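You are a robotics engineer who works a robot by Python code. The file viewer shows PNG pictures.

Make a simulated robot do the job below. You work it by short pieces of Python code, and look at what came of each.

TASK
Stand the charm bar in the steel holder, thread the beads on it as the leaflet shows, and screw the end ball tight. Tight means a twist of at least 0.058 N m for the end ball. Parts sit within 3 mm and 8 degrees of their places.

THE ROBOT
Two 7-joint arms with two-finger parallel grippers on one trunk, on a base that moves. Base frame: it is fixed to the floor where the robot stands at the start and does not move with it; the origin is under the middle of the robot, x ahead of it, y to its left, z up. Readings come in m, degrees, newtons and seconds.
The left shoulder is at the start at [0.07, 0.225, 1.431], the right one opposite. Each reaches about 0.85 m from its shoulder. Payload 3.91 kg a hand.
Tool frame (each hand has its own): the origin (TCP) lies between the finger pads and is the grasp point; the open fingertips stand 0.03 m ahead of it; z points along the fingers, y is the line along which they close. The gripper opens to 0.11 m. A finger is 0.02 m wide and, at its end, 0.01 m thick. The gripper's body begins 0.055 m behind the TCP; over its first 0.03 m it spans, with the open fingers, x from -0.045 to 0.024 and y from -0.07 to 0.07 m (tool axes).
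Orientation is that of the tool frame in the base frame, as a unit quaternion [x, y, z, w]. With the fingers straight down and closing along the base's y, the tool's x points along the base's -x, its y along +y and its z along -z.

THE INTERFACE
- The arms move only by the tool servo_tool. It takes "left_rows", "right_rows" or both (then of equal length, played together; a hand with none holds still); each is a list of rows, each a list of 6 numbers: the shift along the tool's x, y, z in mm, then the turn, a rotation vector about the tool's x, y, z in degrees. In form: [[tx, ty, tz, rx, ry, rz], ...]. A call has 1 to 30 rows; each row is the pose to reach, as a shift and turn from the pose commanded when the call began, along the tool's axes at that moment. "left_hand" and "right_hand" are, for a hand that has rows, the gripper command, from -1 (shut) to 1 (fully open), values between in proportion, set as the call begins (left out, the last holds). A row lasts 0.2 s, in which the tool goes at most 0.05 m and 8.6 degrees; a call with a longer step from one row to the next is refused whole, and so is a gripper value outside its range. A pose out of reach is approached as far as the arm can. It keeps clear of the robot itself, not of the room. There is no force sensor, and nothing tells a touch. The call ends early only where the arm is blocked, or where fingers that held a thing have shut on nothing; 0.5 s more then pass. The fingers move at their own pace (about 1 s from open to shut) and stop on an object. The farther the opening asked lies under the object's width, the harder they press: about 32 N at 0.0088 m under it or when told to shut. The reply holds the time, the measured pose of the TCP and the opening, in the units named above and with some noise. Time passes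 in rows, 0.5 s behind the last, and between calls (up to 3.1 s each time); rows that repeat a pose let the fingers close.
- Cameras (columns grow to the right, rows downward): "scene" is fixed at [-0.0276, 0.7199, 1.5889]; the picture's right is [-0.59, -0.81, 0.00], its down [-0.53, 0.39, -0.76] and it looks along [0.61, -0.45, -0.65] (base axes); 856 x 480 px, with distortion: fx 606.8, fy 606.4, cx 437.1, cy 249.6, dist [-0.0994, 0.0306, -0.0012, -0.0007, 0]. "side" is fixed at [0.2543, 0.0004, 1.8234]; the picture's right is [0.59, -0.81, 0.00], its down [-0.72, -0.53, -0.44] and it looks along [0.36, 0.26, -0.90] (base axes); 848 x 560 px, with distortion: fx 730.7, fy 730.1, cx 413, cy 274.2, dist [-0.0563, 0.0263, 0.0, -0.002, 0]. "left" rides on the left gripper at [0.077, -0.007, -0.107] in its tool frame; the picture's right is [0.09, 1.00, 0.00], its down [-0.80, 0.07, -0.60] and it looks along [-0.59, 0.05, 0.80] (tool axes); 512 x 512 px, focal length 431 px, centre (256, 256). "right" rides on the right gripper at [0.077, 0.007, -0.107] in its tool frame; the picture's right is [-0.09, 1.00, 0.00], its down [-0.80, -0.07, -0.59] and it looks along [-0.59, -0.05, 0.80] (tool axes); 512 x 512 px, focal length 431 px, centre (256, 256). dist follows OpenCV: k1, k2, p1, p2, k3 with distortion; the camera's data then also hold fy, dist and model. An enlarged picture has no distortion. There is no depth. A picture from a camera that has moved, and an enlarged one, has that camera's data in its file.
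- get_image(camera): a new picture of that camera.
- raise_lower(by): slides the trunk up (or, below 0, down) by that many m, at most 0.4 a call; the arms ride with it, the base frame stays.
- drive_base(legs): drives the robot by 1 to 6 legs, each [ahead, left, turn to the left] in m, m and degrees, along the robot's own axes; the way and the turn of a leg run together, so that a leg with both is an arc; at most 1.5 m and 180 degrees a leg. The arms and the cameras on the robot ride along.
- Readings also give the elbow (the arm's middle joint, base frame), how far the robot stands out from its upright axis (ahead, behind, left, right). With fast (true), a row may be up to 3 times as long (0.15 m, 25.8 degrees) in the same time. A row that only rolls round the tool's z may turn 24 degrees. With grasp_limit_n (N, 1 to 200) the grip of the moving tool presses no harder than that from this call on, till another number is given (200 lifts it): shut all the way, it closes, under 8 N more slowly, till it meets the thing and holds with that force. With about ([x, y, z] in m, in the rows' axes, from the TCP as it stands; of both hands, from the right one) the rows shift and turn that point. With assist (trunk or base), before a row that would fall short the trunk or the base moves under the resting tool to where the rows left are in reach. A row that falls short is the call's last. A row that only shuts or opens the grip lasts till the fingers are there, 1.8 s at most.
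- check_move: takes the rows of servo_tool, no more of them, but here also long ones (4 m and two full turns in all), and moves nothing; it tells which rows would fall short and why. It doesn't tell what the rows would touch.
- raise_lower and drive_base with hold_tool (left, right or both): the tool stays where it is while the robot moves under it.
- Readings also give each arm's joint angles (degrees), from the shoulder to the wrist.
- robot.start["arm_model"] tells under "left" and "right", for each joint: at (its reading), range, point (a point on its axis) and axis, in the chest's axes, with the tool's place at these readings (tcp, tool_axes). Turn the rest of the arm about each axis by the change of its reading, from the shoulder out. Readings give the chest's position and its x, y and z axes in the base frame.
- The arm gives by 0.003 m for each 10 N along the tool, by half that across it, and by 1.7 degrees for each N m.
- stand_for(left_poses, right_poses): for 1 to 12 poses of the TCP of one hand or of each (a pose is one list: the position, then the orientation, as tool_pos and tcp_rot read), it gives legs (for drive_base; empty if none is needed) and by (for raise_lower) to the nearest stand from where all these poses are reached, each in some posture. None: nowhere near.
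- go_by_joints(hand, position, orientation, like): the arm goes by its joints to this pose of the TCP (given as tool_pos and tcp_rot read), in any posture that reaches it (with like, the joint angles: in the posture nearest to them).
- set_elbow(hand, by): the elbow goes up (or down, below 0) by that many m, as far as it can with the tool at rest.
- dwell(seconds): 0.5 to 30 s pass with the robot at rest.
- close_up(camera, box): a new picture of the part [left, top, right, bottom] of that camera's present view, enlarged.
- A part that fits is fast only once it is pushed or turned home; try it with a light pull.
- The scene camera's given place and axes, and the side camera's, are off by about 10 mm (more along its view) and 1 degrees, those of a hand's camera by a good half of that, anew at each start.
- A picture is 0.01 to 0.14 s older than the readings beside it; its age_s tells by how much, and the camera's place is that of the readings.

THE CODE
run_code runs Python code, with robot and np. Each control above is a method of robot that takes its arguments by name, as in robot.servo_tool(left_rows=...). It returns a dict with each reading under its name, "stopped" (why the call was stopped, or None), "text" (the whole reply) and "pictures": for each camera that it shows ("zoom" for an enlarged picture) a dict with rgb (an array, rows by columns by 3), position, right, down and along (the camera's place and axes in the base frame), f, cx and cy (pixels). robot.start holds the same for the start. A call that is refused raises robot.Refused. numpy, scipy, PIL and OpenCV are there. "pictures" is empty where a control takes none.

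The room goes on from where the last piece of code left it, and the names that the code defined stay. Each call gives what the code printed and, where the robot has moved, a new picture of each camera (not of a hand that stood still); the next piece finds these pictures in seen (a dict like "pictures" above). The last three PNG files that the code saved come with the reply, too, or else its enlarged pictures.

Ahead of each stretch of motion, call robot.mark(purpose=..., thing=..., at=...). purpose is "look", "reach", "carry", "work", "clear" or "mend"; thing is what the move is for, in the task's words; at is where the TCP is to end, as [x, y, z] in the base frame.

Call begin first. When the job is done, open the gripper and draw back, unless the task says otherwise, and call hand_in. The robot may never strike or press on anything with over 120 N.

Request:
begin()

```text
The code runs in /workdir/runs/start0.
t: 0.0
left_tool_pos: [0.4192, 0.2949, 1.1336]
left_tcp_rot: [0.0, 1.0, -0.001, -0.001]
left_opening: 0.1098
left_joint angles: [-45.8, 131.4, 25.7, 117.4, -53.1, 12.4, 146.8]
left_elbow: [0.2264, 0.4447, 1.5603]
right_tool_pos: [0.3703, -0.0694, 1.0641]
right_tcp_rot: [0.0, 1.0, -0.001, -0.001]
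right_opening: 0.11
right_joint angles: [-5.6, -0.5, -24.6, 118.3, -7.1, -113.4, 30.9]
right_elbow: [0.0595, -0.2132, 1.1289]
trunk travel left (down, up): [-0.926, 0.014]
robot x, y, heading: [-0.0039, -0.0002, -0.1]
stands out: [0.471, 0.265, 0.527, 0.284]
chest position: [0.0045, 0.0025, 1.4308]
chest axes: [[1.0, 0.0, -0.003], [0.0, 1.0, -0.0013], [0.003, 0.0013, 1.0]]
at 0 s; pictures: scene, right, left, side
```

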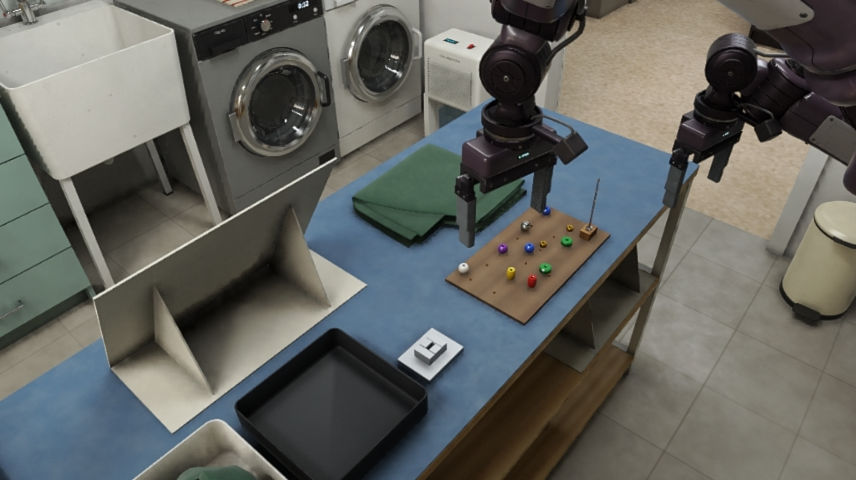

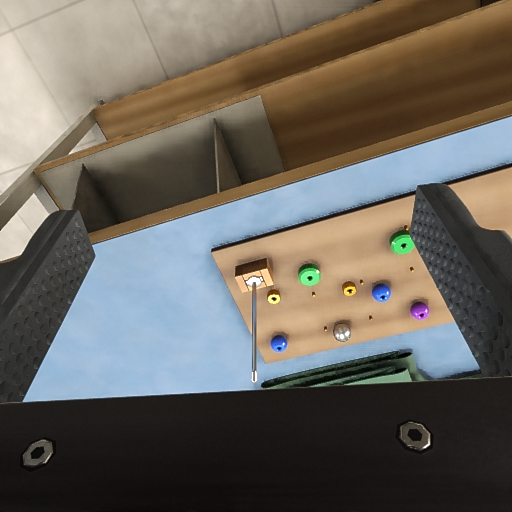

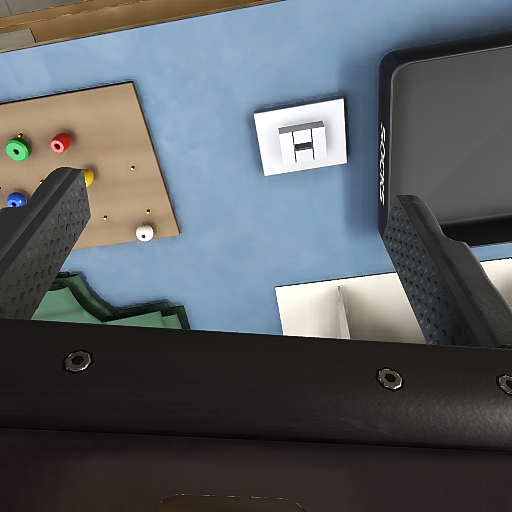

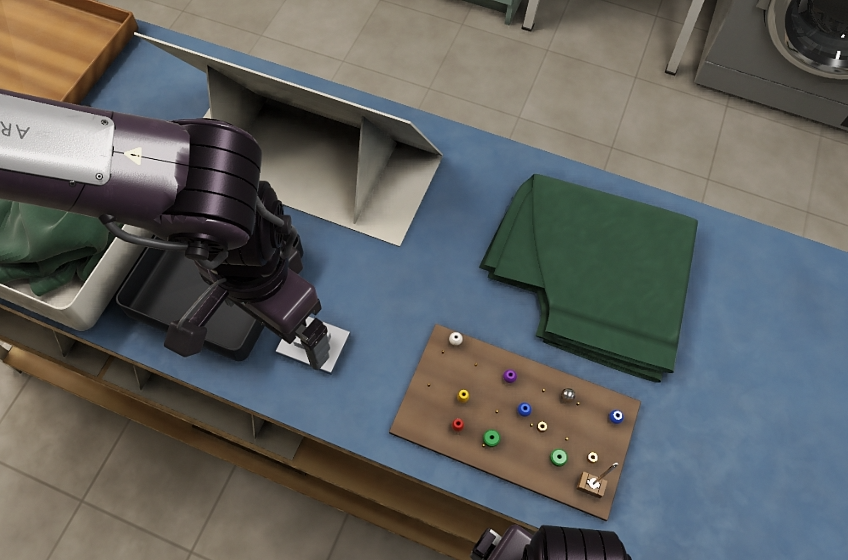

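```python
from PIL import Image
import cv2
def save(p,name):
    Image.fromarray(p['rgb'] if isinstance(p,dict) else p).save(name)
print(robot.start.keys())
for k,v in robot.start['pictures'].items():
    print(k,{a:b for a,b in v.items() if a!='rgb'})
print(robot.start['arm_model'])
z=robot.close_up(camera='side',box=[380,300,660,530]); save(z['pictures']['zoom'],'a.png')
print(z['text'])
print({a:b for a,b in z['pictures']['zoom'].items() if a!='rgb'}, z['pictures']['zoom']['rgb'].shape)
z=robot.close_up(camera='scene',box=[430,160,630,330]); save(z['pictures']['zoom'],'b.png')
z=robot.close_up(camera='scene',box=[70,140,400,440]); save(z['pictures']['zoom'],'c.png')
```

```text
dict_keys(['stopped', 'text', 't', 'left_tool_pos', 'left_tcp_rot', 'left_opening', 'left_joint angles', 'left_elbow', 'right_tool_pos', 'right_tcp_rot', 'right_opening', 'right_joint angles', 'right_elbow', 'trunk travel left (down, up)', 'robot x, y, heading', 'stands out', 'chest position', 'chest axes', 'pictures', 'arm_model'])
scene {'position': array([-0.0276,  0.7199,  1.5889]), 'right': array([-0.5926, -0.8055,  0.    ]), 'down': array([-0.525 ,  0.3863, -0.7584]), 'along': array([ 0.6109, -0.4495, -0.6518]), 'f': 606.8, 'cx': 437.1, 'cy': 249.6, 'fy': 606.4, 'dist': array([-0.0994,  0.0306, -0.0012, -0.0007,  0.    ]), 'model': 'radial', 'age_s': 0.06}
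right {'position': array([ 0.2917, -0.0647,  1.1707]), 'right': array([8.690e-02, 9.962e-01, 3.000e-04]), 'down': array([ 0.8014, -0.07  ,  0.594 ]), 'along': array([ 0.5919, -0.0515, -0.8045]), 'f': 430.8, 'cx': 256.0, 'cy': 256.0, 'age_s': 0.015}
left {'position': array([0.343 , 0.2891, 1.2397]), 'right': array([-0.0882,  0.9961, -0.0011]), 'down': array([0.802 , 0.0715, 0.5931]), 'along': array([ 0.5909,  0.0514, -0.8052]), 'f': 430.8, 'cx': 256.0, 'cy': 256.0, 'age_s': 0.018}
side {'position': array([2.5430e-01, 4.0000e-04, 1.8234e+00]), 'right': array([ 0.5909, -0.8068,  0.    ]), 'down': array([-0.7225, -0.5292, -0.4449]), 'along': array([ 0.359 ,  0.2629, -0.8956]), 'f': 730.7, 'cx': 413.0, 'cy': 274.2, 'fy': 730.1, 'dist': array([-0.0563,  0.0263,  0.    , -0.002 ,  0.    ]), 'model': 'radial', 'age_s': 0.073}
{'left': {'at': [-45.77, 131.42, 25.65, 117.39, -53.13, 12.43, 146.84], 'range': [[-66.0, 170.0], [-23.0, 147.0], [-147.0, 147.0], [2.0, 144.0], [-84.0, 84.0], [-115.0, 115.0], [-172.0, 172.0]], 'point': [[0.0657, 0.1532, 0.0006], [0.0657, 0.2232, 0.0007], [0.1082, 0.2906, 0.0424], [0.2247, 0.4423, 0.1315], [0.3974, 0.2824, -0.0305], [0.4113, 0.2913, -0.1037], [0.4115, 0.2913, -0.1587]], 'axis': [[0.0, -1.0, -0.0013], [0.6997, 0.0009, -0.7144], [-0.4726, -0.7493, -0.4638], [-0.18, 0.5973, -0.7815], [-0.8165, -0.5339, -0.2199], [-0.5469, 0.8372, -0.0019], [-0.0051, -0.001, 1.0]], 'slides': [False, False, False, False, False, False, False], 'tcp': [0.4122, 0.2915, -0.2937], 'tool_axes': [[-1.0, 0.0001, -0.0051], [0.0001, 1.0, 0.001], [0.0051, 0.001, -1.0]]}, 'right': {'at': [-5.57, -0.51, -24.58, 118.26, -7.08, -113.44, 30.93], 'range': [[-66.0, 170.0], [-23.0, 147.0], [-147.0, 147.0], [2.0, 144.0], [-84.0, 84.0], [-115.0, 115.0], [-172.0, 172.0]], 'point': [[0.0657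, -0.1568, 0.0002], [0.0657, -0.2268, 0.0001], [0.0572, -0.2259, -0.0895], [0.0555, -0.2154, -0.3002], [0.3025, -0.1082, -0.2046], [0.3614, -0.0729, -0.1744], [0.3617, -0.0728, -0.2294]], 'axis': [[0.0, -1.0, -0.0013], [-0.9956, -0.0001, 0.0941], [-0.0941, 0.0101, -0.9955], [0.4134, -0.9093, -0.0484], [0.3459, 0.2059, -0.9154], [0.514, -0.8578, 0.0012], [0.005, 0.0016, -1.0]], 'slides': [False, False, False, False, False, False, False], 'tcp': [0.3623, -0.0726, -0.3644], 'tool_axes': [[-1.0, 0.0, -0.005], [0.0, 1.0, 0.0016], [0.005, 0.0016, -1.0]]}}
2.42 times; it has an f, cx and cy of its own
{'position': array([2.5430e-01, 4.0000e-04, 1.8234e+00]), 'right': array([ 0.5909, -0.8068,  0.    ]), 'down': array([-0.7225, -0.5292, -0.4449]), 'along': array([ 0.359 ,  0.2629, -0.8956]), 'f': 1767.1, 'cx': 160.7, 'cy': -62.5, 'age_s': 0.073} (565, 848, 3)
at 0 s; pictures: a.png, b.png, c.png
```

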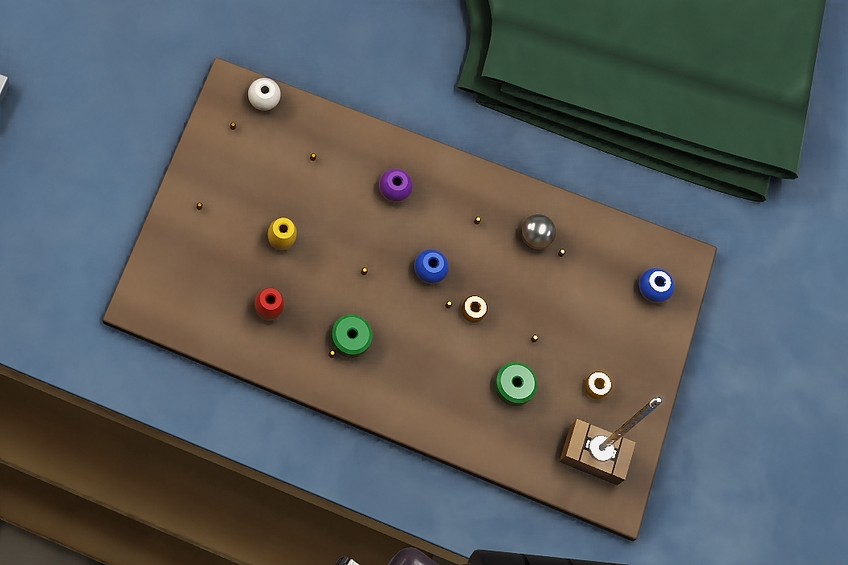

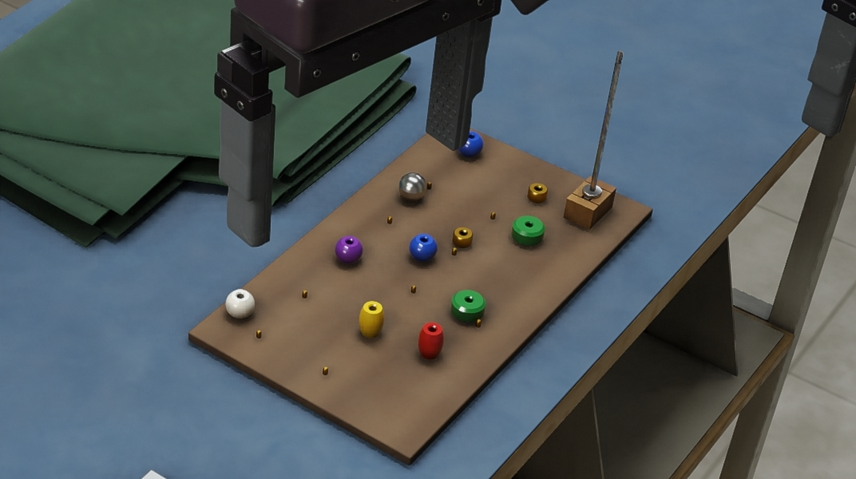

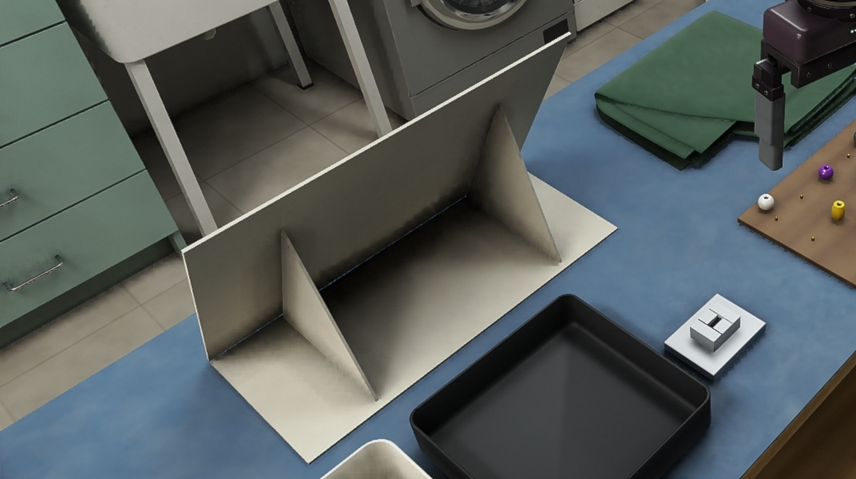

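```python
from scipy.spatial.transform import Rotation as R
np.set_printoptions(precision=4,suppress=True,linewidth=160)
def ray(p,u,v):
    f=p['f']; fy=p.get('fy',f)
    if 'dist' in p:
        K=np.array([[f,0,p['cx']],[0,fy,p['cy']],[0,0,1]])
        x,y=cv2.undistortPoints(np.array([[[u,v]]],float),K,np.array(p['dist']))[0,0]
    else: x,y=(u-p['cx'])/f,(v-p['cy'])/fy
    d=np.array(p['right'])*x+np.array(p['down'])*y+np.array(p['along'])
    return np.array(p['position'],float),d/np.linalg.norm(d)
def proj(p,X):
    d=np.array(X)-p['position']; z=d@p['along']; x=d@p['right']/z; y=d@p['down']/z
    if 'dist' in p:
        k1,k2,p1,p2,k3=p['dist']; r2=x*x+y*y; s=1+k1*r2+k2*r2*r2
        x,y=x*s+2*p1*x*y+p2*(r2+2*x*x), y*s+p1*(r2+2*y*y)+2*p2*x*y
    return np.array([p['cx']+p['f']*x,p['cy']+p.get('fy',p['f'])*y])
def tri(rays):
    A=np.zeros((3,3));b=np.zeros(3)
    for o,d in rays:
        M=np.eye(3)-np.outer(d,d);A+=M;b+=M@o
    X=np.linalg.solve(A,b)
    return X,[round(float(np.linalg.norm(np.cross(X-o,d)))*1000,1) for o,d in rays]
def onz(p,u,v,z):
    o,d=ray(p,u,v); return o+d*(z-o[2])/d[2]
P=robot.start['pictures']
S,D,L,Rr=P['scene'],P['side'],P['left'],P['right']
for n,pts in dict(white=[(S,463,268),(D,456,339),(L,144,233)],red=[(S,532,281),(D,458,424),(L,61,143)],green1=[(S,545,268),(D,491,438),(L,18,149),(Rr,402,243)],
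   purple=[(S,503,248),(D,510,376),(Rr,420,311)],ball=[(S,526,226),(D,568,395),(Rr,342,332)],tip=[(S,598,179),(D,616,464),(Rr,254,379)],
   holder=[(S,431,346),(L,303,148)],boardc=[(S,525,323),(D,390,432),(L,134,81)],standtop=[(S,336,157),(D,441,155)],standtop2=[(S,94,293),(D,135,33)],standbase=[(S,367,286),(D,401,244)],).items():
    print(n,*tri([ray(*a) for a in pts]))
```

```text
white [0.6145 0.1844 0.8276] [2.7, 9.6, 8.2]
red [0.5125 0.1085 0.8287] [0.4, 9.6, 10.0]
green1 [0.5293 0.0591 0.8247] [2.7, 14.2, 7.4, 12.0]
purple [0.6135 0.0851 0.832 ] [6.2, 10.1, 12.6]
ball [0.6362 0.0036 0.8343] [6.9, 9.0, 12.2]
tip [ 0.5486 -0.0852  0.9604] [7.9, 8.2, 9.9]
holder [0.5013 0.3479 0.8302] [4.9, 4.9]
boardc [0.4512 0.1803 0.8149] [1.0, 10.2, 10.1]
standtop [0.7618 0.3263 1.0288] [25.0, 25.0]
standtop2 [0.6302 0.7533 1.0773] [3.4, 3.4]
standbase [0.6951 0.3466 0.8082] [2.1, 2.1]
at 0 s; pictures: none, as the robot has not moved
```

```python
print(tri([ray(S,336,157),ray(D,409,121)]))
print(onz(D,441,155,0.81),onz(S,110,368,0.81),onz(S,172,432,0.81),onz(S,367,286,.81))
print('table edge',onz(D,0,304,0.81),onz(D,520,524,.81),onz(S,698,166,.81),onz(S,418,478,.81))
print('far edge',onz(D,135,18,0.81),onz(D,847,248,.81),onz(S,0,402,.81),onz(S,490,102,.81))
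z=robot.close_up(camera='left',box=[240,80,360,200]); save(z['pictures']['zoom'],'a.png'); zh=z['pictures']['zoom']
z=robot.close_up(camera='right',box=[190,250,330,390]); save(z['pictures']['zoom'],'b.png'); zb=z['pictures']['zoom']
z=robot.close_up(camera='scene',box=[540,170,650,250]); save(z['pictures']['zoom'],'c.png'); zs=z['pictures']['zoom']
```

```text
(array([0.7337, 0.3578, 1.0704]), [2.6, 2.6])
[0.8699 0.3926 0.81  ] [0.7798 0.7937 0.81  ] [0.6    0.7476 0.81  ] [0.696  0.3479 0.81  ]
table edge [0.2443 0.7795 0.81  ] [ 0.4448 -0.0372  0.81  ] [ 0.5788 -0.5046  0.81  ] [0.3271 0.4916 0.81  ]
far edge [0.7879 1.046  0.81  ] [ 1.1116 -0.2383  0.81  ] [0.8131 0.961  0.81  ] [ 1.1211 -0.3074  0.81  ]
at 0 s; pictures: a.png, b.png, c.png
```

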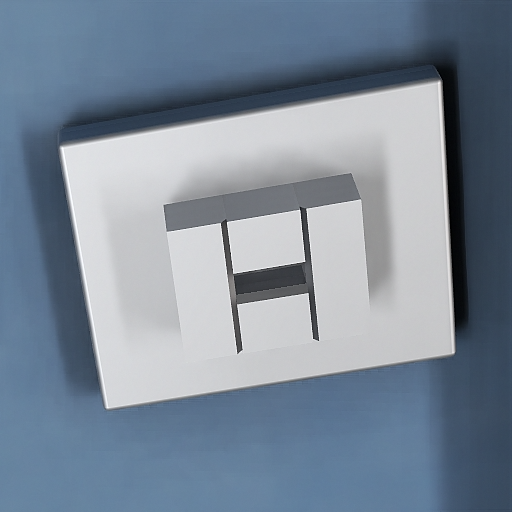

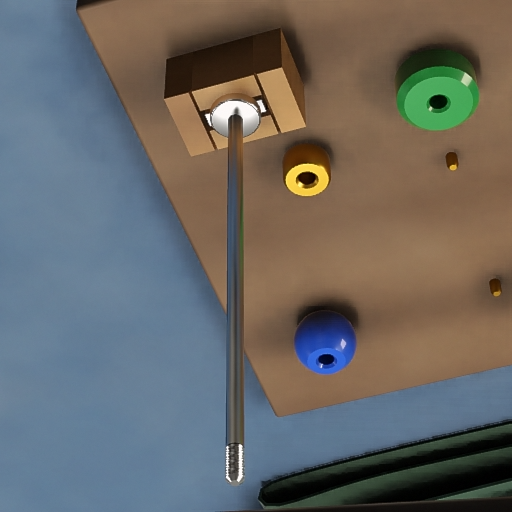

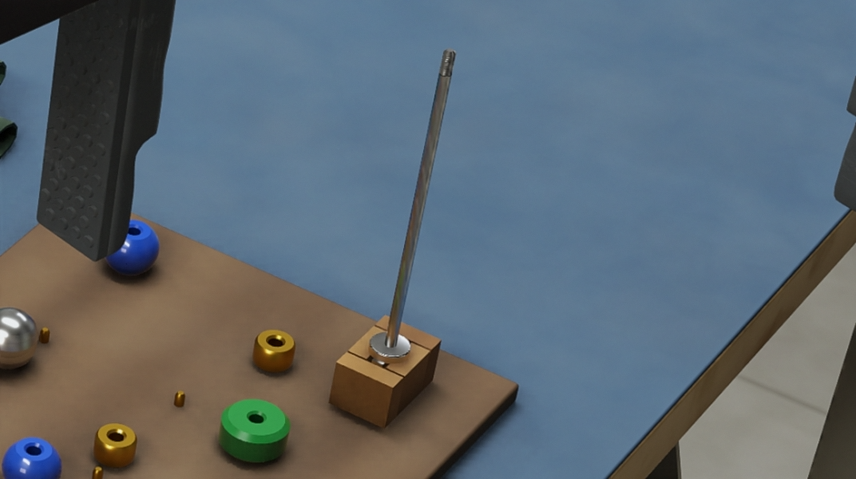

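```python
for i in range(3):
    g=robot.get_image(camera='left'); print({k:v for k,v in g.items() if k!='pictures'}); print({a:b for a,b in g['pictures']['left'].items() if a!='rgb'})
z=robot.close_up(camera='scene',box=[420,165,570,255]); save(z['pictures']['zoom'],'a.png')
z=robot.close_up(camera='scene',box=[640,130,780,215]); save(z['pictures']['zoom'],'b.png')
z=robot.close_up(camera='scene',box=[370,315,490,390]); save(z['pictures']['zoom'],'c.png'); print(z['text'])
```

```text
{'stopped': None, 'text': 'taken', 'taken': ''}
{'position': array([0.343 , 0.2891, 1.2397]), 'right': array([-0.0882,  0.9961, -0.0011]), 'down': array([0.802 , 0.0715, 0.5931]), 'along': array([ 0.5909,  0.0514, -0.8052]), 'f': 430.8, 'cx': 256.0, 'cy': 256.0, 'age_s': 0.018}
{'stopped': None, 'text': 'taken', 'taken': ''}
{'position': array([0.343 , 0.2891, 1.2397]), 'right': array([-0.0882,  0.9961, -0.0011]), 'down': array([0.802 , 0.0715, 0.5931]), 'along': array([ 0.5909,  0.0514, -0.8052]), 'f': 430.8, 'cx': 256.0, 'cy': 256.0, 'age_s': 0.018}
{'stopped': None, 'text': 'taken', 'taken': ''}
{'position': array([0.343 , 0.2891, 1.2397]), 'right': array([-0.0882,  0.9961, -0.0011]), 'down': array([0.802 , 0.0715, 0.5931]), 'along': array([ 0.5909,  0.0514, -0.8052]), 'f': 430.8, 'cx': 256.0, 'cy': 256.0, 'age_s': 0.018}
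6.31 times; it has an f, cx and cy of its own
at 0 s; pictures: a.png, b.png, c.png
```

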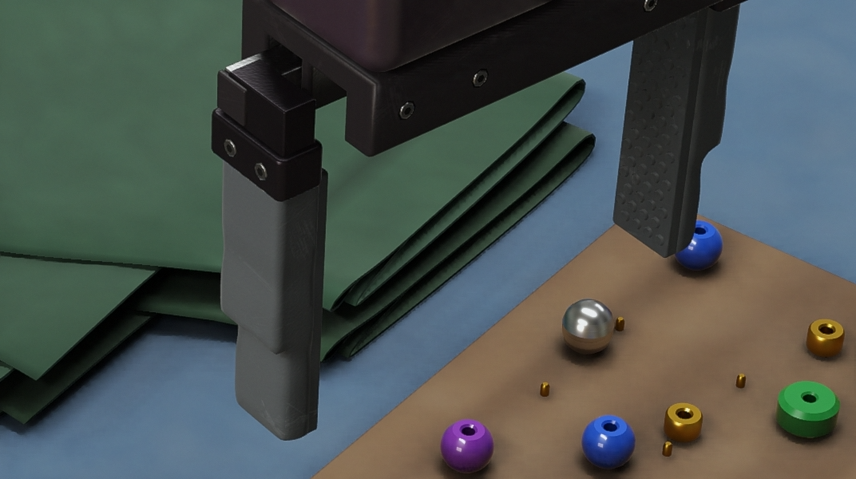

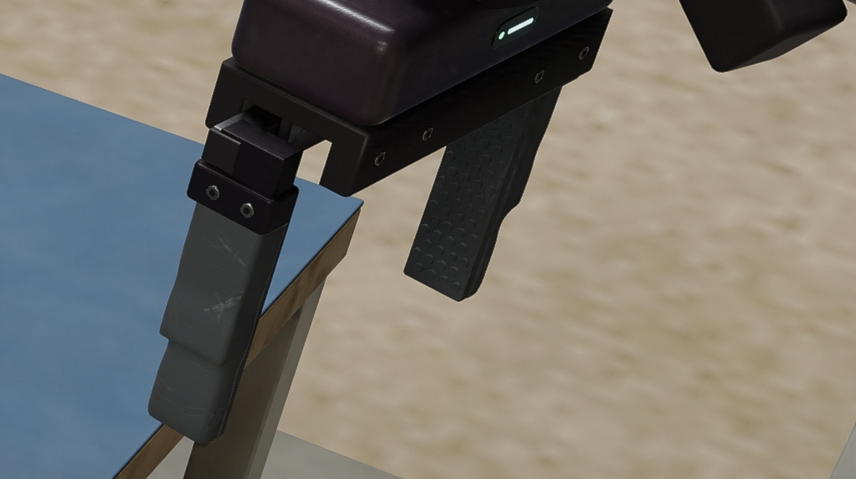

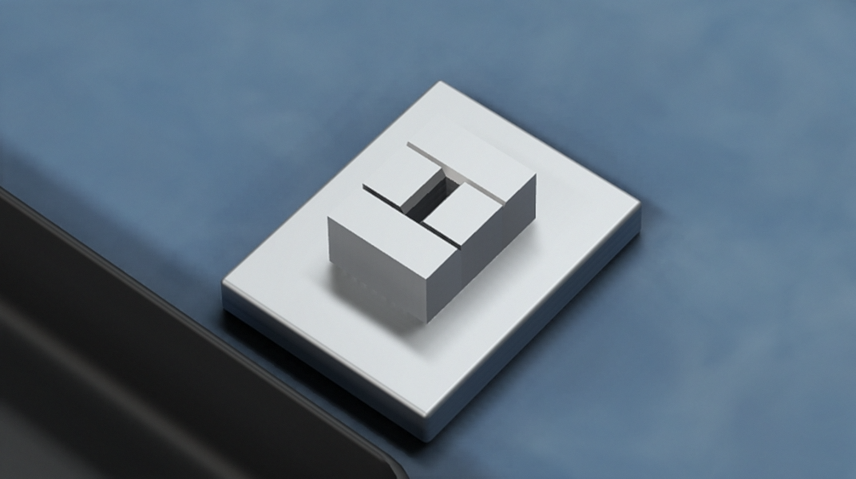

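```python
from scipy.spatial.transform import Slerp
st=robot.start
print(st['left_tool_pos'],st['left_tcp_rot'])
cmd={h:[np.array(st[h+'_tool_pos'],float),R.from_quat(st[h+'_tcp_rot'])] for h in('left','right')}
for h in('left','right'):
    p=P[h]; Rt=cmd[h][1]
    print(h,Rt.inv().apply(p['position']-cmd[h][0]),Rt.inv().apply(np.array([p['right'],p['down'],p['along']])))
def ori(yaw,tilt,roll=0):
    # camera side (tool x) points to azimuth yaw; fingers lean by tilt toward that azimuth
    R0=R.from_matrix(np.array([[1,0,0],[0,-1,0],[0,0,-1]]).T)
    return R.from_euler('z',yaw,degrees=True)*R.from_euler('x',roll,degrees=True)*R.from_euler('y',-tilt,degrees=True)*R0
def rel(h,poses):
    p0,R0=cmd[h]
    return [list(map(float,np.r_[R0.inv().apply(np.array(p)-p0)*1000,(R0.inv()*r).as_rotvec(degrees=True)])) for p,r in poses]
camT=np.array([0.077,-0.007,-0.107]); camR=cmd['left'][1].inv().apply(np.array([L['right'],L['down'],L['along']]))
def camat(p,r):
    a=r.apply(camR); return dict(position=np.array(p)+r.apply(camT),right=a[0],down=a[1],along=a[2],f=430.8,cx=256,cy=256)
face=np.array([[0.87,0.393,0.81],[0.78,0.794,0.81],[0.630,0.753,1.077],[0.734,0.358,1.07]]); fc=face.mean(0)
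n=np.cross(face[1]-face[0],face[3]-face[0]); n/=np.linalg.norm(n); print(n,fc)
for p,yaw,tilt,roll in [((0.76,0.50,1.22),14,30,10),((0.74,0.48,1.22),14,30,10),((0.72,0.50,1.22),14,22,10),((0.76,0.45,1.24),14,30,18),((0.78,0.47,1.26),14,40,14)]:
    r=ori(yaw,tilt,roll); c=camat(p,r); v=c['position']-fc
    poses=[(cmd['left'][0]+(np.array(p)-cmd['left'][0])*s,ori(180+(yaw-180)*s,tilt*(s if s>.5 else 0) ,roll*s)) for s in np.linspace(0.1,1,10)]
    print(p,c['position'],'cos',v@n/np.linalg.norm(v),[proj(c,f).round() for f in face])
    print(robot.check_move(left_rows=rel('left',poses))['text'])
```

```text
[0.4192, 0.2949, 1.1336] [0.0, 1.0, -0.001, -0.001]
left [ 0.0764 -0.006  -0.1059] [[ 0.0882  0.9961 -0.0007]
 [-0.8008  0.0703 -0.5948]
 [-0.5925  0.053   0.8039]]
right [ 0.0788  0.0045 -0.1065] [[-0.0869  0.9962 -0.0025]
 [-0.8002 -0.0712 -0.5955]
 [-0.5935 -0.0499  0.8034]]
[0.8586 0.1927 0.4751] [0.7535 0.5745 0.9418]
(0.76, 0.5, 1.22) [0.7766 0.4878 1.3504] cos 0.47152672607341933 [array([414., 162.]), array([ 89., 135.]), array([-101.,  289.]), array([487., 342.])]
left hand would fall short: row 5, 6, 7, 8, 9, 10 (row 5: joint 1, 2 at its end (1 is at the shoulder); short by 0.008 m and 3.0 degrees; another posture of the arm reaches the last pose; with assist the robot looks for a place from which the rows are in reach)
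(0.74, 0.48, 1.22) [0.7566 0.4678 1.3504] cos 0.41730413076315753 [array([404., 141.]), array([ 79., 115.]), array([-120.,  254.]), array([467., 302.])]
left hand would fall short: row 6, 7, 8, 9, 10 (row 6: joint 1, 2 at its end (1 is at the shoulder); short by 0.037 m and 25.0 degrees; another posture of the arm reaches the last pose; with assist the robot looks for a place from which the rows are in reach)
(0.72, 0.5, 1.22) [0.7541 0.4927 1.3473] cos 0.4287969680626365 [array([440.,  79.]), array([93., 48.]), array([-89., 200.]), array([514., 255.])]
left hand would fall short: row 6, 7, 8, 9, 10 (row 6: joint 1, 2 at its end (1 is at the shoulder); short by 0.026 m and 15.0 degrees; another posture of the arm reaches the last pose; with assist the robot looks for a place from which the rows are in reach)
(0.76, 0.45, 1.24) [0.781  0.4203 1.3669] cos 0.43228670098836014 [array([424., 153.]), array([121., 134.]), array([-56., 260.]), array([443., 316.])]
left hand would fall short: row 5, 6, 7, 8, 9, 10 (row 5: joint 1, 2 at its end (1 is at the shoulder); short by 0.024 m and 9.0 degrees; another posture of the arm reaches the last pose; with assist the robot looks for a place from which the rows are in reach)
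(0.78, 0.47, 1.26) [0.7765 0.4434 1.3892] cos 0.44358697072682535 [array([397., 232.]), array([108., 213.]), array([-69., 341.]), array([440., 386.])]
left hand would fall short: row 5, 6, 7, 8, 9, 10 (row 5: joint 1, 2 at its end (1 is at the shoulder); short by 0.025 m and 9.0 degrees; another posture of the arm reaches the last pose; with assist the robot looks for a place from which the rows are in reach)
at 0 s; pictures: scene, side
```

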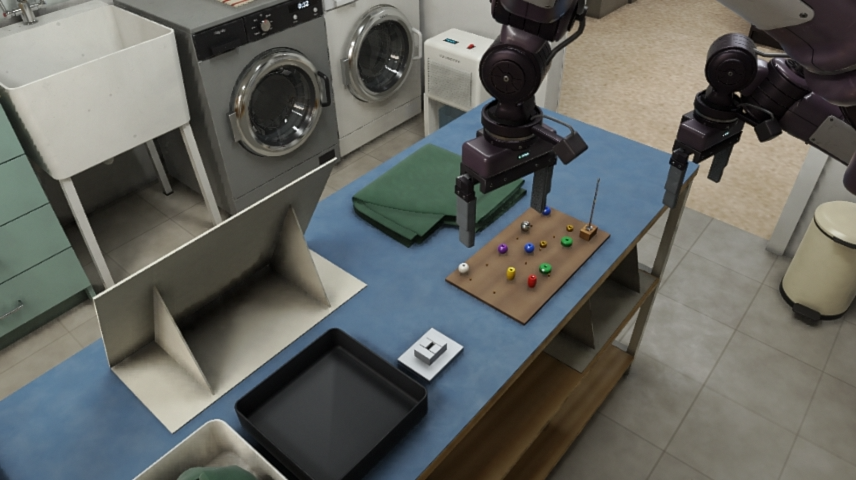

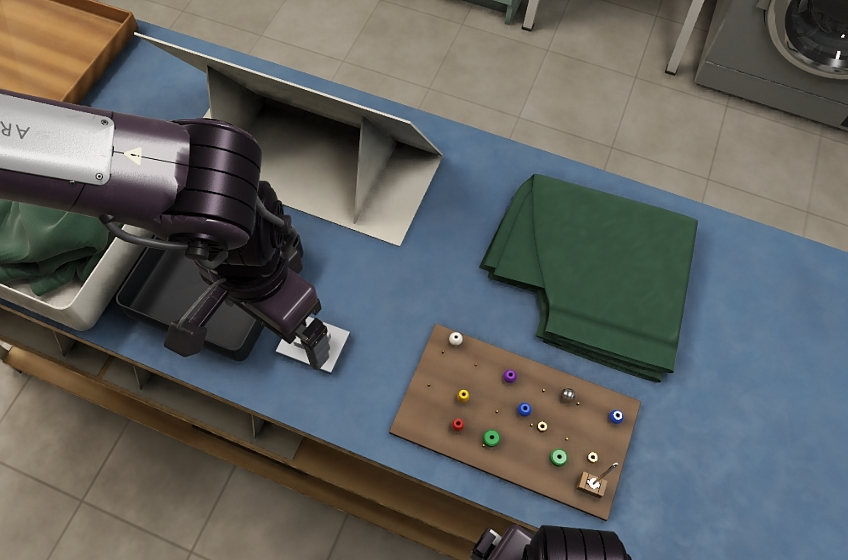

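```python
from scipy.optimize import least_squares
AM=st['arm_model']
chest=[np.array(st['chest position']),np.array(st['chest axes'])]
def fk(h,q,ch=None,full=False):
    ch=ch or chest; m=AM[h]
    Rm=np.eye(3); t=np.zeros(3); pts=[]
    for i in range(7):
        a=np.array(m['axis'][i]); a=a/np.linalg.norm(a); p=np.array(m['point'][i])
        pts.append(Rm@p+t)
        Ri=R.from_rotvec(a*np.radians(q[i]-m['at'][i])).as_matrix()
        t=t+Rm@(p-Ri@p); Rm=Rm@Ri
    C=ch[1].T
    pos=C@(Rm@np.array(m['tcp'])+t)+ch[0]; rot=R.from_matrix(C@Rm@np.array(m['tool_axes']).T)
    return (pos,rot,np.array(pts)@C.T+ch[0]) if full else (pos,rot)
def ik(h,p,r,q0,ch=None,w=2e-5):
    rg=np.array(AM[h]['range']); q0=np.clip(q0,rg[:,0]+1,rg[:,1]-1)
    def f(q):
        a,b=fk(h,q,ch); return np.r_[a-p,0.2*(r.inv()*b).as_rotvec(),w*(q-q0)]
    s=least_squares(f,q0,bounds=(rg[:,0],rg[:,1])); return s.x,np.linalg.norm(s.fun[:6])
print(fk('left',st['left_joint angles'],full=True))
rng=np.random.default_rng(0); rg=np.array(AM['left']['range'])
for p,r,ch in [((0.76,0.52,1.22),ori(14,30,12),None),((0.49,0.345,0.97),ori(14,30),[chest[0]-[0,0,.15],chest[1]]),((0.64,-0.06,0.85),ori(0,30),[chest[0]-[0,0,.15],chest[1]]),((0.5,0.345,0.99),ori(14,0),[chest[0]-[0,0,.15],chest[1]])]:
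    print(p)
    for i in range(10):
        q,e=ik('left',np.array(p),r,rng.uniform(rg[:,0],rg[:,1]),ch)
        if e<0.003: print('  ',q.round(),round(e,4),fk('left',q,ch,True)[2][3])
```

```text
(array([0.416 , 0.2933, 1.1355]), Rotation.from_matrix(array([[-1.    ,  0.0012,  0.0028],
                            [ 0.0012,  1.    , -0.0011],
                            [-0.0028, -0.0011, -1.    ]])), array([[0.0702, 0.1557, 1.431 ],
       [0.0702, 0.2257, 1.431 ],
       [0.1128, 0.2932, 1.4725],
       [0.2296, 0.445 , 1.5609],
       [0.4018, 0.2848, 1.3987],
       [0.4155, 0.2935, 1.3255],
       [0.4156, 0.2934, 1.2705]]))
(0.76, 0.52, 1.22)
   [ 94.  20. 147.  14.  29.  43.  24.] 0.0009 [0.3486 0.3391 1.4333]
   [  72.   25.   -8.   23.  -15.  -64. -172.] 0.0 [0.3357 0.3514 1.3669]
   [ 93.  21. 147.  13.  29.  43.  25.] 0.0008 [0.3477 0.3414 1.4299]
   [  77.   27.  -17.   16.  -26.  -59. -160.] 0.0001 [0.3381 0.356  1.3901]
   [  80.   27.  -21.   12.  -28.  -56. -156.] 0.0001 [0.3408 0.3538 1.4035]
   [  81.   26.  -22.   10.  -29.  -55. -156.] 0.0001 [0.3416 0.3528 1.4066]
   [  72.   25.   -8.   23.  -15.  -64. -172.] 0.0 [0.3357 0.3514 1.367 ]
(0.49, 0.345, 0.97)
   [ 56.  76. -68. 115. -62. -34. -47.] 0.0 [0.1508 0.5119 1.2366]
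   [-42. 142.   3. 119. -21. -17. -18.] 0.0 [0.2431 0.4103 1.4435]
   [124. -19. 147. 118.  29. -19.  17.] 0.0001 [0.319  0.1395 1.4261]
   [   1.   -4.   23.  119.  -22.  -89. -168.] 0.0 [0.0958 0.2102 0.9818]
   [ 124.   67. -147.  117.  -45.  -25.  -35.] 0.0 [0.1862 0.4968 1.3397]
(0.64, -0.06, 0.85)
   [  77.  -13. -120.   39.  -47.  -14.  -32.] 0.0 [0.3495 0.1416 1.2081]
   [ 65.  -6. -86.  40. -46. -38. -62.] 0.0001 [0.3387 0.1732 1.1564]
(0.5, 0.345, 0.99)
   [ 92.  58. -98.  89. -84.   1. -45.] 0.0 [0.2448 0.4704 1.2844]
   [-66. 127.  50.  93. -69.  13. -39.] 0.0 [0.2509 0.4567 1.3474]
   [125.  -9. 147.  98.  36.  28.  19.] 0.0 [0.3236 0.1917 1.4392]
   [107. -23. 119.  93.  67.  15.  35.] 0.0001 [0.3434 0.1245 1.3553]
   [ 92.  58. -98.  89. -84.   1. -45.] 0.0 [0.2448 0.4705 1.2844]
at 0 s; pictures: none, as the robot has not moved
```

```python
TH=13.8
nn=np.array([np.cos(np.radians(TH)),np.sin(np.radians(TH)),0]); tt=np.array([-nn[1],nn[0],0]); ez=np.array([0,0,1.])
def T(a,b,z): return a*nn+b*tt+z*ez
def Ti(p): return np.array([p@nn,p@tt,p[2]])
ch2=[T(0.028,0.17,1.431),np.array([nn,tt,ez])]
q0=np.array(st['left_joint angles'])
for p,r,like in [(T(0.82,0.385,1.23),ori(TH-10,27,0),[80,20,-60,25,-45,-30,-100]),(T(0.82,0.385,1.23),ori(TH,27,0),[85,20,-100,25,-55,0,-50])]:
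    q,e=ik('left',p,r,np.array(like,float),ch2); print(q.round(),e)
    c=camat(p,r); v=c['position']-fc; print('cos',v@n/np.linalg.norm(v),[proj(c,f).round() for f in face])
    for s in np.linspace(0,1,9):
        a,b,pts=fk('left',q0+(q-q0)*s,ch2,True); print('  ',Ti(a),Ti(b.apply([0,0,1])),Ti(b.apply([1,0,0])),Ti(pts[3]))
```

```text
[  86.    6.  -20.    5.  -44.  -54. -145.] 7.636703910712514e-05
cos 0.4150492745674395 [array([403.,  86.]), array([ 67., 110.]), array([-46., 288.]), array([555., 215.])]
   [0.4403 0.4612 1.1373] [ 0.0058  0.0002 -1.    ] [-1.      0.0012 -0.0058] [0.2527 0.6124 1.5624]
   [0.5566 0.5927 1.2336] [ 0.4297  0.0438 -0.9019] [-0.8877  0.2033 -0.4131] [0.1765 0.6604 1.5419]
   [0.5842 0.7409 1.2993] [ 0.6555  0.182  -0.733 ] [-0.7304  0.3997 -0.5539] [0.1252 0.6877 1.4836]
   [0.5725 0.8514 1.2877] [ 0.7058  0.3018 -0.6409] [-0.6728  0.5688 -0.473 ] [0.1151 0.6921 1.407 ]
   [0.5837 0.884  1.2145] [ 0.68    0.3174 -0.661 ] [-0.6152  0.7373 -0.279 ] [0.1497 0.6732 1.3375]
   [0.6437 0.8265 1.1376] [ 0.6432  0.2135 -0.7353] [-0.3677  0.9285 -0.052 ] [0.2178 0.6324 1.2985]
   [0.73   0.6974 1.1104] [ 0.5949  0.0497 -0.8022] [0.1448 0.9751 0.1678] [0.2977 0.573  1.3034]
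   [0.7985 0.536  1.148 ] [ 0.521  -0.0759 -0.8501] [0.7014 0.6057 0.3758] [0.3634 0.4995 1.3519]
   [0.8199 0.385  1.23  ] [ 0.4473 -0.0788 -0.8909] [ 0.8774 -0.1547  0.4542] [0.3933 0.4178 1.4295]
[  96.   -0. -146.   16.  -44.   41.  -45.] 7.6316818806252e-05
cos 0.41282624598399753 [array([418., 117.]), array([83., 80.]), array([-61., 236.]), array([544., 268.])]
   [0.4403 0.4612 1.1373] [ 0.0058  0.0002 -1.    ] [-1.      0.0012 -0.0058] [0.2527 0.6124 1.5624]
   [0.4549 0.607  1.1416] [ 0.1076 -0.0731 -0.9915] [-0.991  -0.0877 -0.1011] [0.1711 0.6644 1.5359]
   [0.4225 0.6808 1.0831] [ 0.1767 -0.2198 -0.9594] [-0.9839 -0.0674 -0.1658] [0.1193 0.6907 1.4668]
   [0.4033 0.6603 0.9865] [ 0.1977 -0.4014 -0.8943] [-0.9619  0.0965 -0.256 ] [0.1163 0.6887 1.3811]
   [0.42   0.5752 0.9048] [ 0.1459 -0.5532 -0.8202] [-0.8241  0.3907 -0.4102] [0.1625 0.6596 1.3105]
   [0.4689 0.4843 0.8692] [ 0.0413 -0.6016 -0.7978] [-0.4341  0.7083 -0.5566] [0.2401 0.6078 1.2804]
   [0.556  0.4319 0.8906] [-0.015  -0.4999 -0.8659] [ 0.2044  0.8462 -0.4921] [0.3211 0.5397 1.3005]
   [0.6885 0.4149 0.9974] [ 0.1116 -0.2673 -0.9571] [ 0.7891  0.6093 -0.0782] [0.3783 0.4623 1.3636]
   [0.82  0.385 1.23 ] [ 0.4542 -0.     -0.8909] [ 0.8909 -0.      0.4542] [0.3936 0.382  1.4493]
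at 0 s; pictures: none, as the robot has not moved
```

```python
from scipy.optimize import minimize
def cost(q):
    p,r=fk('left',q); c=camat(p,r); v=c['position']-fc; cs=v@n/np.linalg.norm(v)
    uv=np.array([proj(c,f) for f in face])
    pen=np.clip(10-uv,0,None).sum()+np.clip(uv[:,0]-500,0,None).sum()+np.clip(uv[:,1]-300,0,None).sum()
    return -cs+pen*0.002+1e-6*((q-q0)[:6]**2).sum()
b=[(a+2,c-2) for a,c in rg]; b[3]=(20,140)
for s0 in ([-60,140,25,40,-30,10,0],[-55,135,0,40,-10,-30,-30],[-60,140,50,40,-50,10,40]):
    s=minimize(cost,np.array(s0,float),bounds=b,method='Powell'); q=s.x
    p,r,pts=fk('left',q,full=True); c=camat(p,r); v=c['position']-fc
    print(q.round(),p,r.apply([0,0,1]),r.apply([1,0,0]),c['position'],'cos',v@n/np.linalg.norm(v),[proj(c,f).round() for f in face])
    poses=[fk('left',q0+(q-q0)*s) for s in np.linspace(0.05,1,20)]
    print(robot.check_move(left_rows=rel('left',poses))['text'])
```

```text
[ 29. 115.  22.  74. -38.  20. 102.] [0.428  0.5653 1.858 ] [ 0.973  -0.0046  0.2307] [ 0.2307  0.0447 -0.972 ] [0.3417 0.5622 1.7582] cos 0.03490314702909388 [array([ 392., 1392.]), array([ -18., 1182.]), array([ -35., 1107.]), array([ 520., 1423.])]
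every row is in reach
[ 66.  20.  29. 140. -24. -15. -76.] [0.1537 0.3071 1.8396] [-0.096  -0.1499  0.984 ] [-0.451   0.8878  0.0913] [0.1355 0.3946 1.7424] cos -0.1800395367039846 [array([ 664., -410.]), array([559., -43.]), array([577.,   1.]), array([ 758., -523.])]
left hand would fall short: row 17 (row 17: joint 2, 5 at its end (1 is at the shoulder); short by 0.037 m and 268.0 degrees; another posture of the arm reaches the last pose; with assist the robot looks for a place from which the rows are in reach)
[107.  16.   6.  36.  -4.   5.  -5.] [0.6469 0.4527 1.967 ] [0.4904 0.2078 0.8463] [ 0.8287  0.1893 -0.5267] [0.6601 0.4384 1.8365] cos 0.350210461408789 [array([238., 300.]), array([ 59., 300.]), array([ 10., 238.]), array([254., 250.])]
every row is in reach
at 0 s; pictures: scene, side
```

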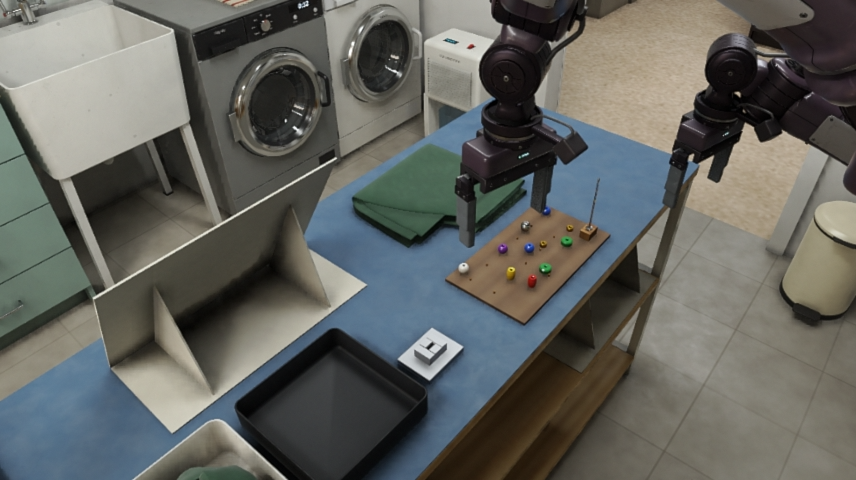

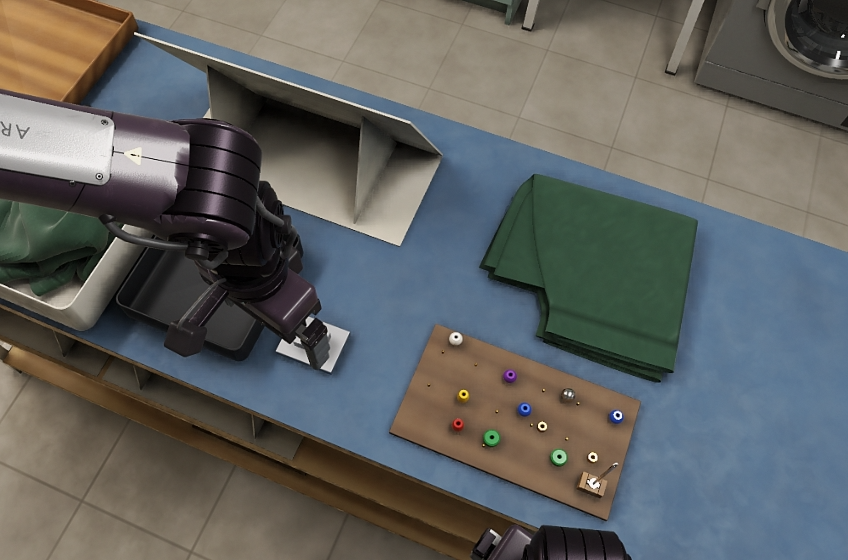

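```python
def res(q):
    p,r=fk('left',q); c=camat(p,r); v=c['position']-fc; cs=v@n/np.linalg.norm(v)
    d=-v/np.linalg.norm(v); want=ray(c,256,160)[1]
    return np.r_[(0.8-cs),2*(d-want),0.2*(c['right']@nn),0.2*(c['right']@tt+1)]
lo=[-64,110,-60,22,-80,-110,-170]; hi=[-20,145,90,140,80,110,170]
for s0 in ([-60,140,25,40,-30,10,0],[-55,135,0,40,-10,-30,-30]):
    q=least_squares(res,np.array(s0,float),bounds=(lo,hi)).x
    p,r,pts=fk('left',q,full=True); c=camat(p,r); v=c['position']-fc
    print(q.round(),p,r.apply([0,0,1]),r.apply([1,0,0]),c['position'],'cos',v@n/np.linalg.norm(v),[proj(c,f).round() for f in face])
    poses=[fk('left',q0+(q-q0)*s) for s in np.linspace(0.05,1,20)]
    print(np.array([a for a,b in poses[::3]]))
    print(robot.check_move(left_rows=rel('left',poses))['text'])
```

```text
[-64. 145.   1.  26.  -1.  61. -32.] [0.6977 0.5891 1.3451] [ 0.4769  0.0159 -0.8788] [0.8761 0.0715 0.4767] [0.7137 0.5998 1.4757] cos 0.418506229178411 [array([378., 111.]), array([104., 129.]), array([ 49., 261.]), array([479., 210.])]
[[0.4358 0.3035 1.1328]
 [0.4956 0.3439 1.1309]
 [0.5521 0.3959 1.1411]
 [0.6016 0.4533 1.166 ]
 [0.642  0.5084 1.2062]
 [0.6724 0.5537 1.2598]
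 [0.693  0.5833 1.3229]]
every row is in reach
[-64. 145.   1.  26.  -1.  61. -32.] [0.6977 0.5891 1.3451] [ 0.4769  0.0159 -0.8788] [0.8761 0.0715 0.4767] [0.7137 0.5999 1.4757] cos 0.4185055597981725 [array([378., 111.]), array([104., 129.]), array([ 49., 261.]), array([479., 210.])]
[[0.4358 0.3035 1.1327]
 [0.4956 0.3439 1.1309]
 [0.5521 0.3959 1.1411]
 [0.6016 0.4533 1.166 ]
 [0.642  0.5084 1.2062]
 [0.6724 0.5537 1.2599]
 [0.693  0.5833 1.3229]]
every row is in reach
at 0 s; pictures: scene, side
```

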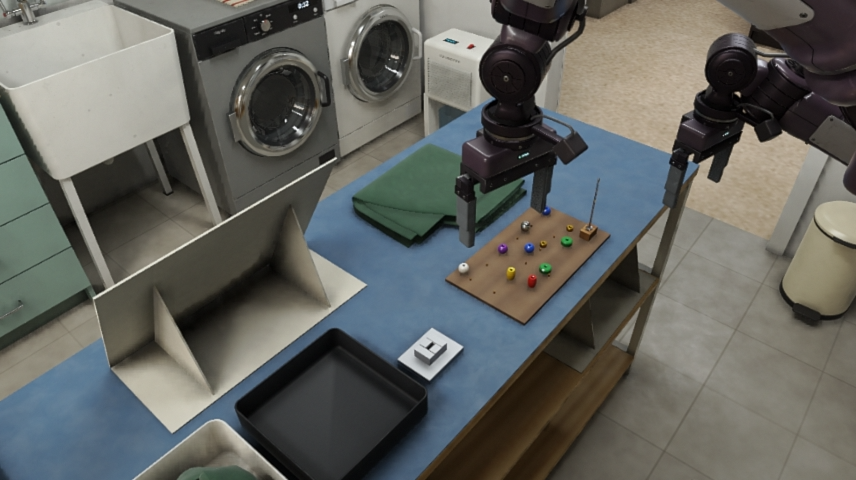

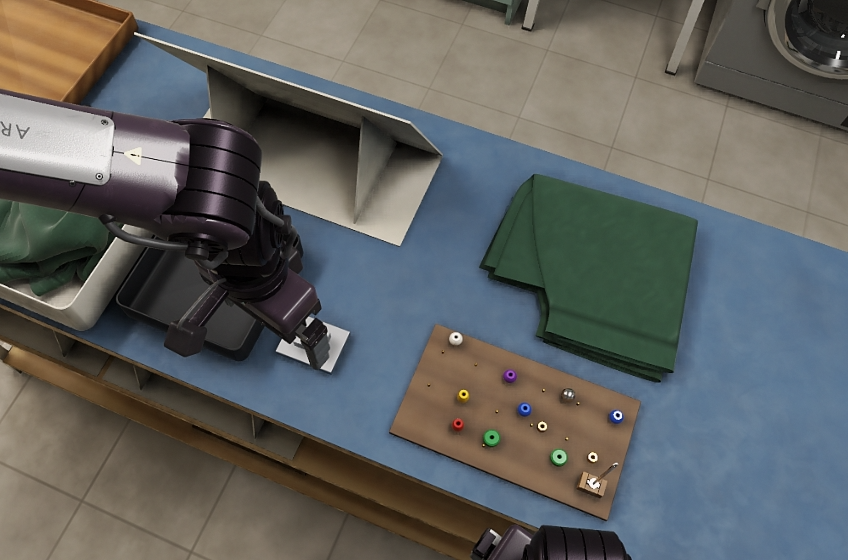

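```python
import time, pickle
def zoom(cam,box): return robot.close_up(camera=cam,box=[int(b) for b in box])['pictures']['zoom']
def mosaic(cam,box=(0,0,512,384),s=128):
    k=512/s; W=int((box[2]-box[0])*k); H=int((box[3]-box[1])*k); out=np.zeros((H,W,3),np.uint8); first=None
    for y in range(box[1],box[3],s):
        for x in range(box[0],box[2],s):
            z=zoom(cam,[x,y,x+s,y+s])
            if first is None: first=z
            ox=int(round(first['cx']-z['cx'])); oy=int(round(first['cy']-z['cy']))
            out[oy:oy+512,ox:ox+512]=z['rgb'][:H-oy,:W-ox]
    d=dict(first); d['rgb']=out; return d
t0=time.time()
M={}
M['L0']=mosaic('left'); M['R0']=mosaic('right',(0,128,512,512))
print(time.time()-t0)
for k in M: print({a:b for a,b in M[k].items() if a!='rgb'})
save(M['L0'],'a.png'); save(M['R0'],'b.png')
```

```text
13.582848310470581
{'position': array([0.343 , 0.2891, 1.2397]), 'right': array([-0.0882,  0.9961, -0.0011]), 'down': array([0.802 , 0.0715, 0.5931]), 'along': array([ 0.5909,  0.0514, -0.8052]), 'f': 1723.3, 'cx': 1024.0, 'cy': 1024.0, 'age_s': 0.018}
{'position': array([ 0.2917, -0.0647,  1.1707]), 'right': array([0.0869, 0.9962, 0.0003]), 'down': array([ 0.8014, -0.07  ,  0.594 ]), 'along': array([ 0.5919, -0.0515, -0.8045]), 'f': 1723.3, 'cx': 1024.0, 'cy': 512.0, 'age_s': 0.015}
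at 0 s; pictures: none, as the robot has not moved
```

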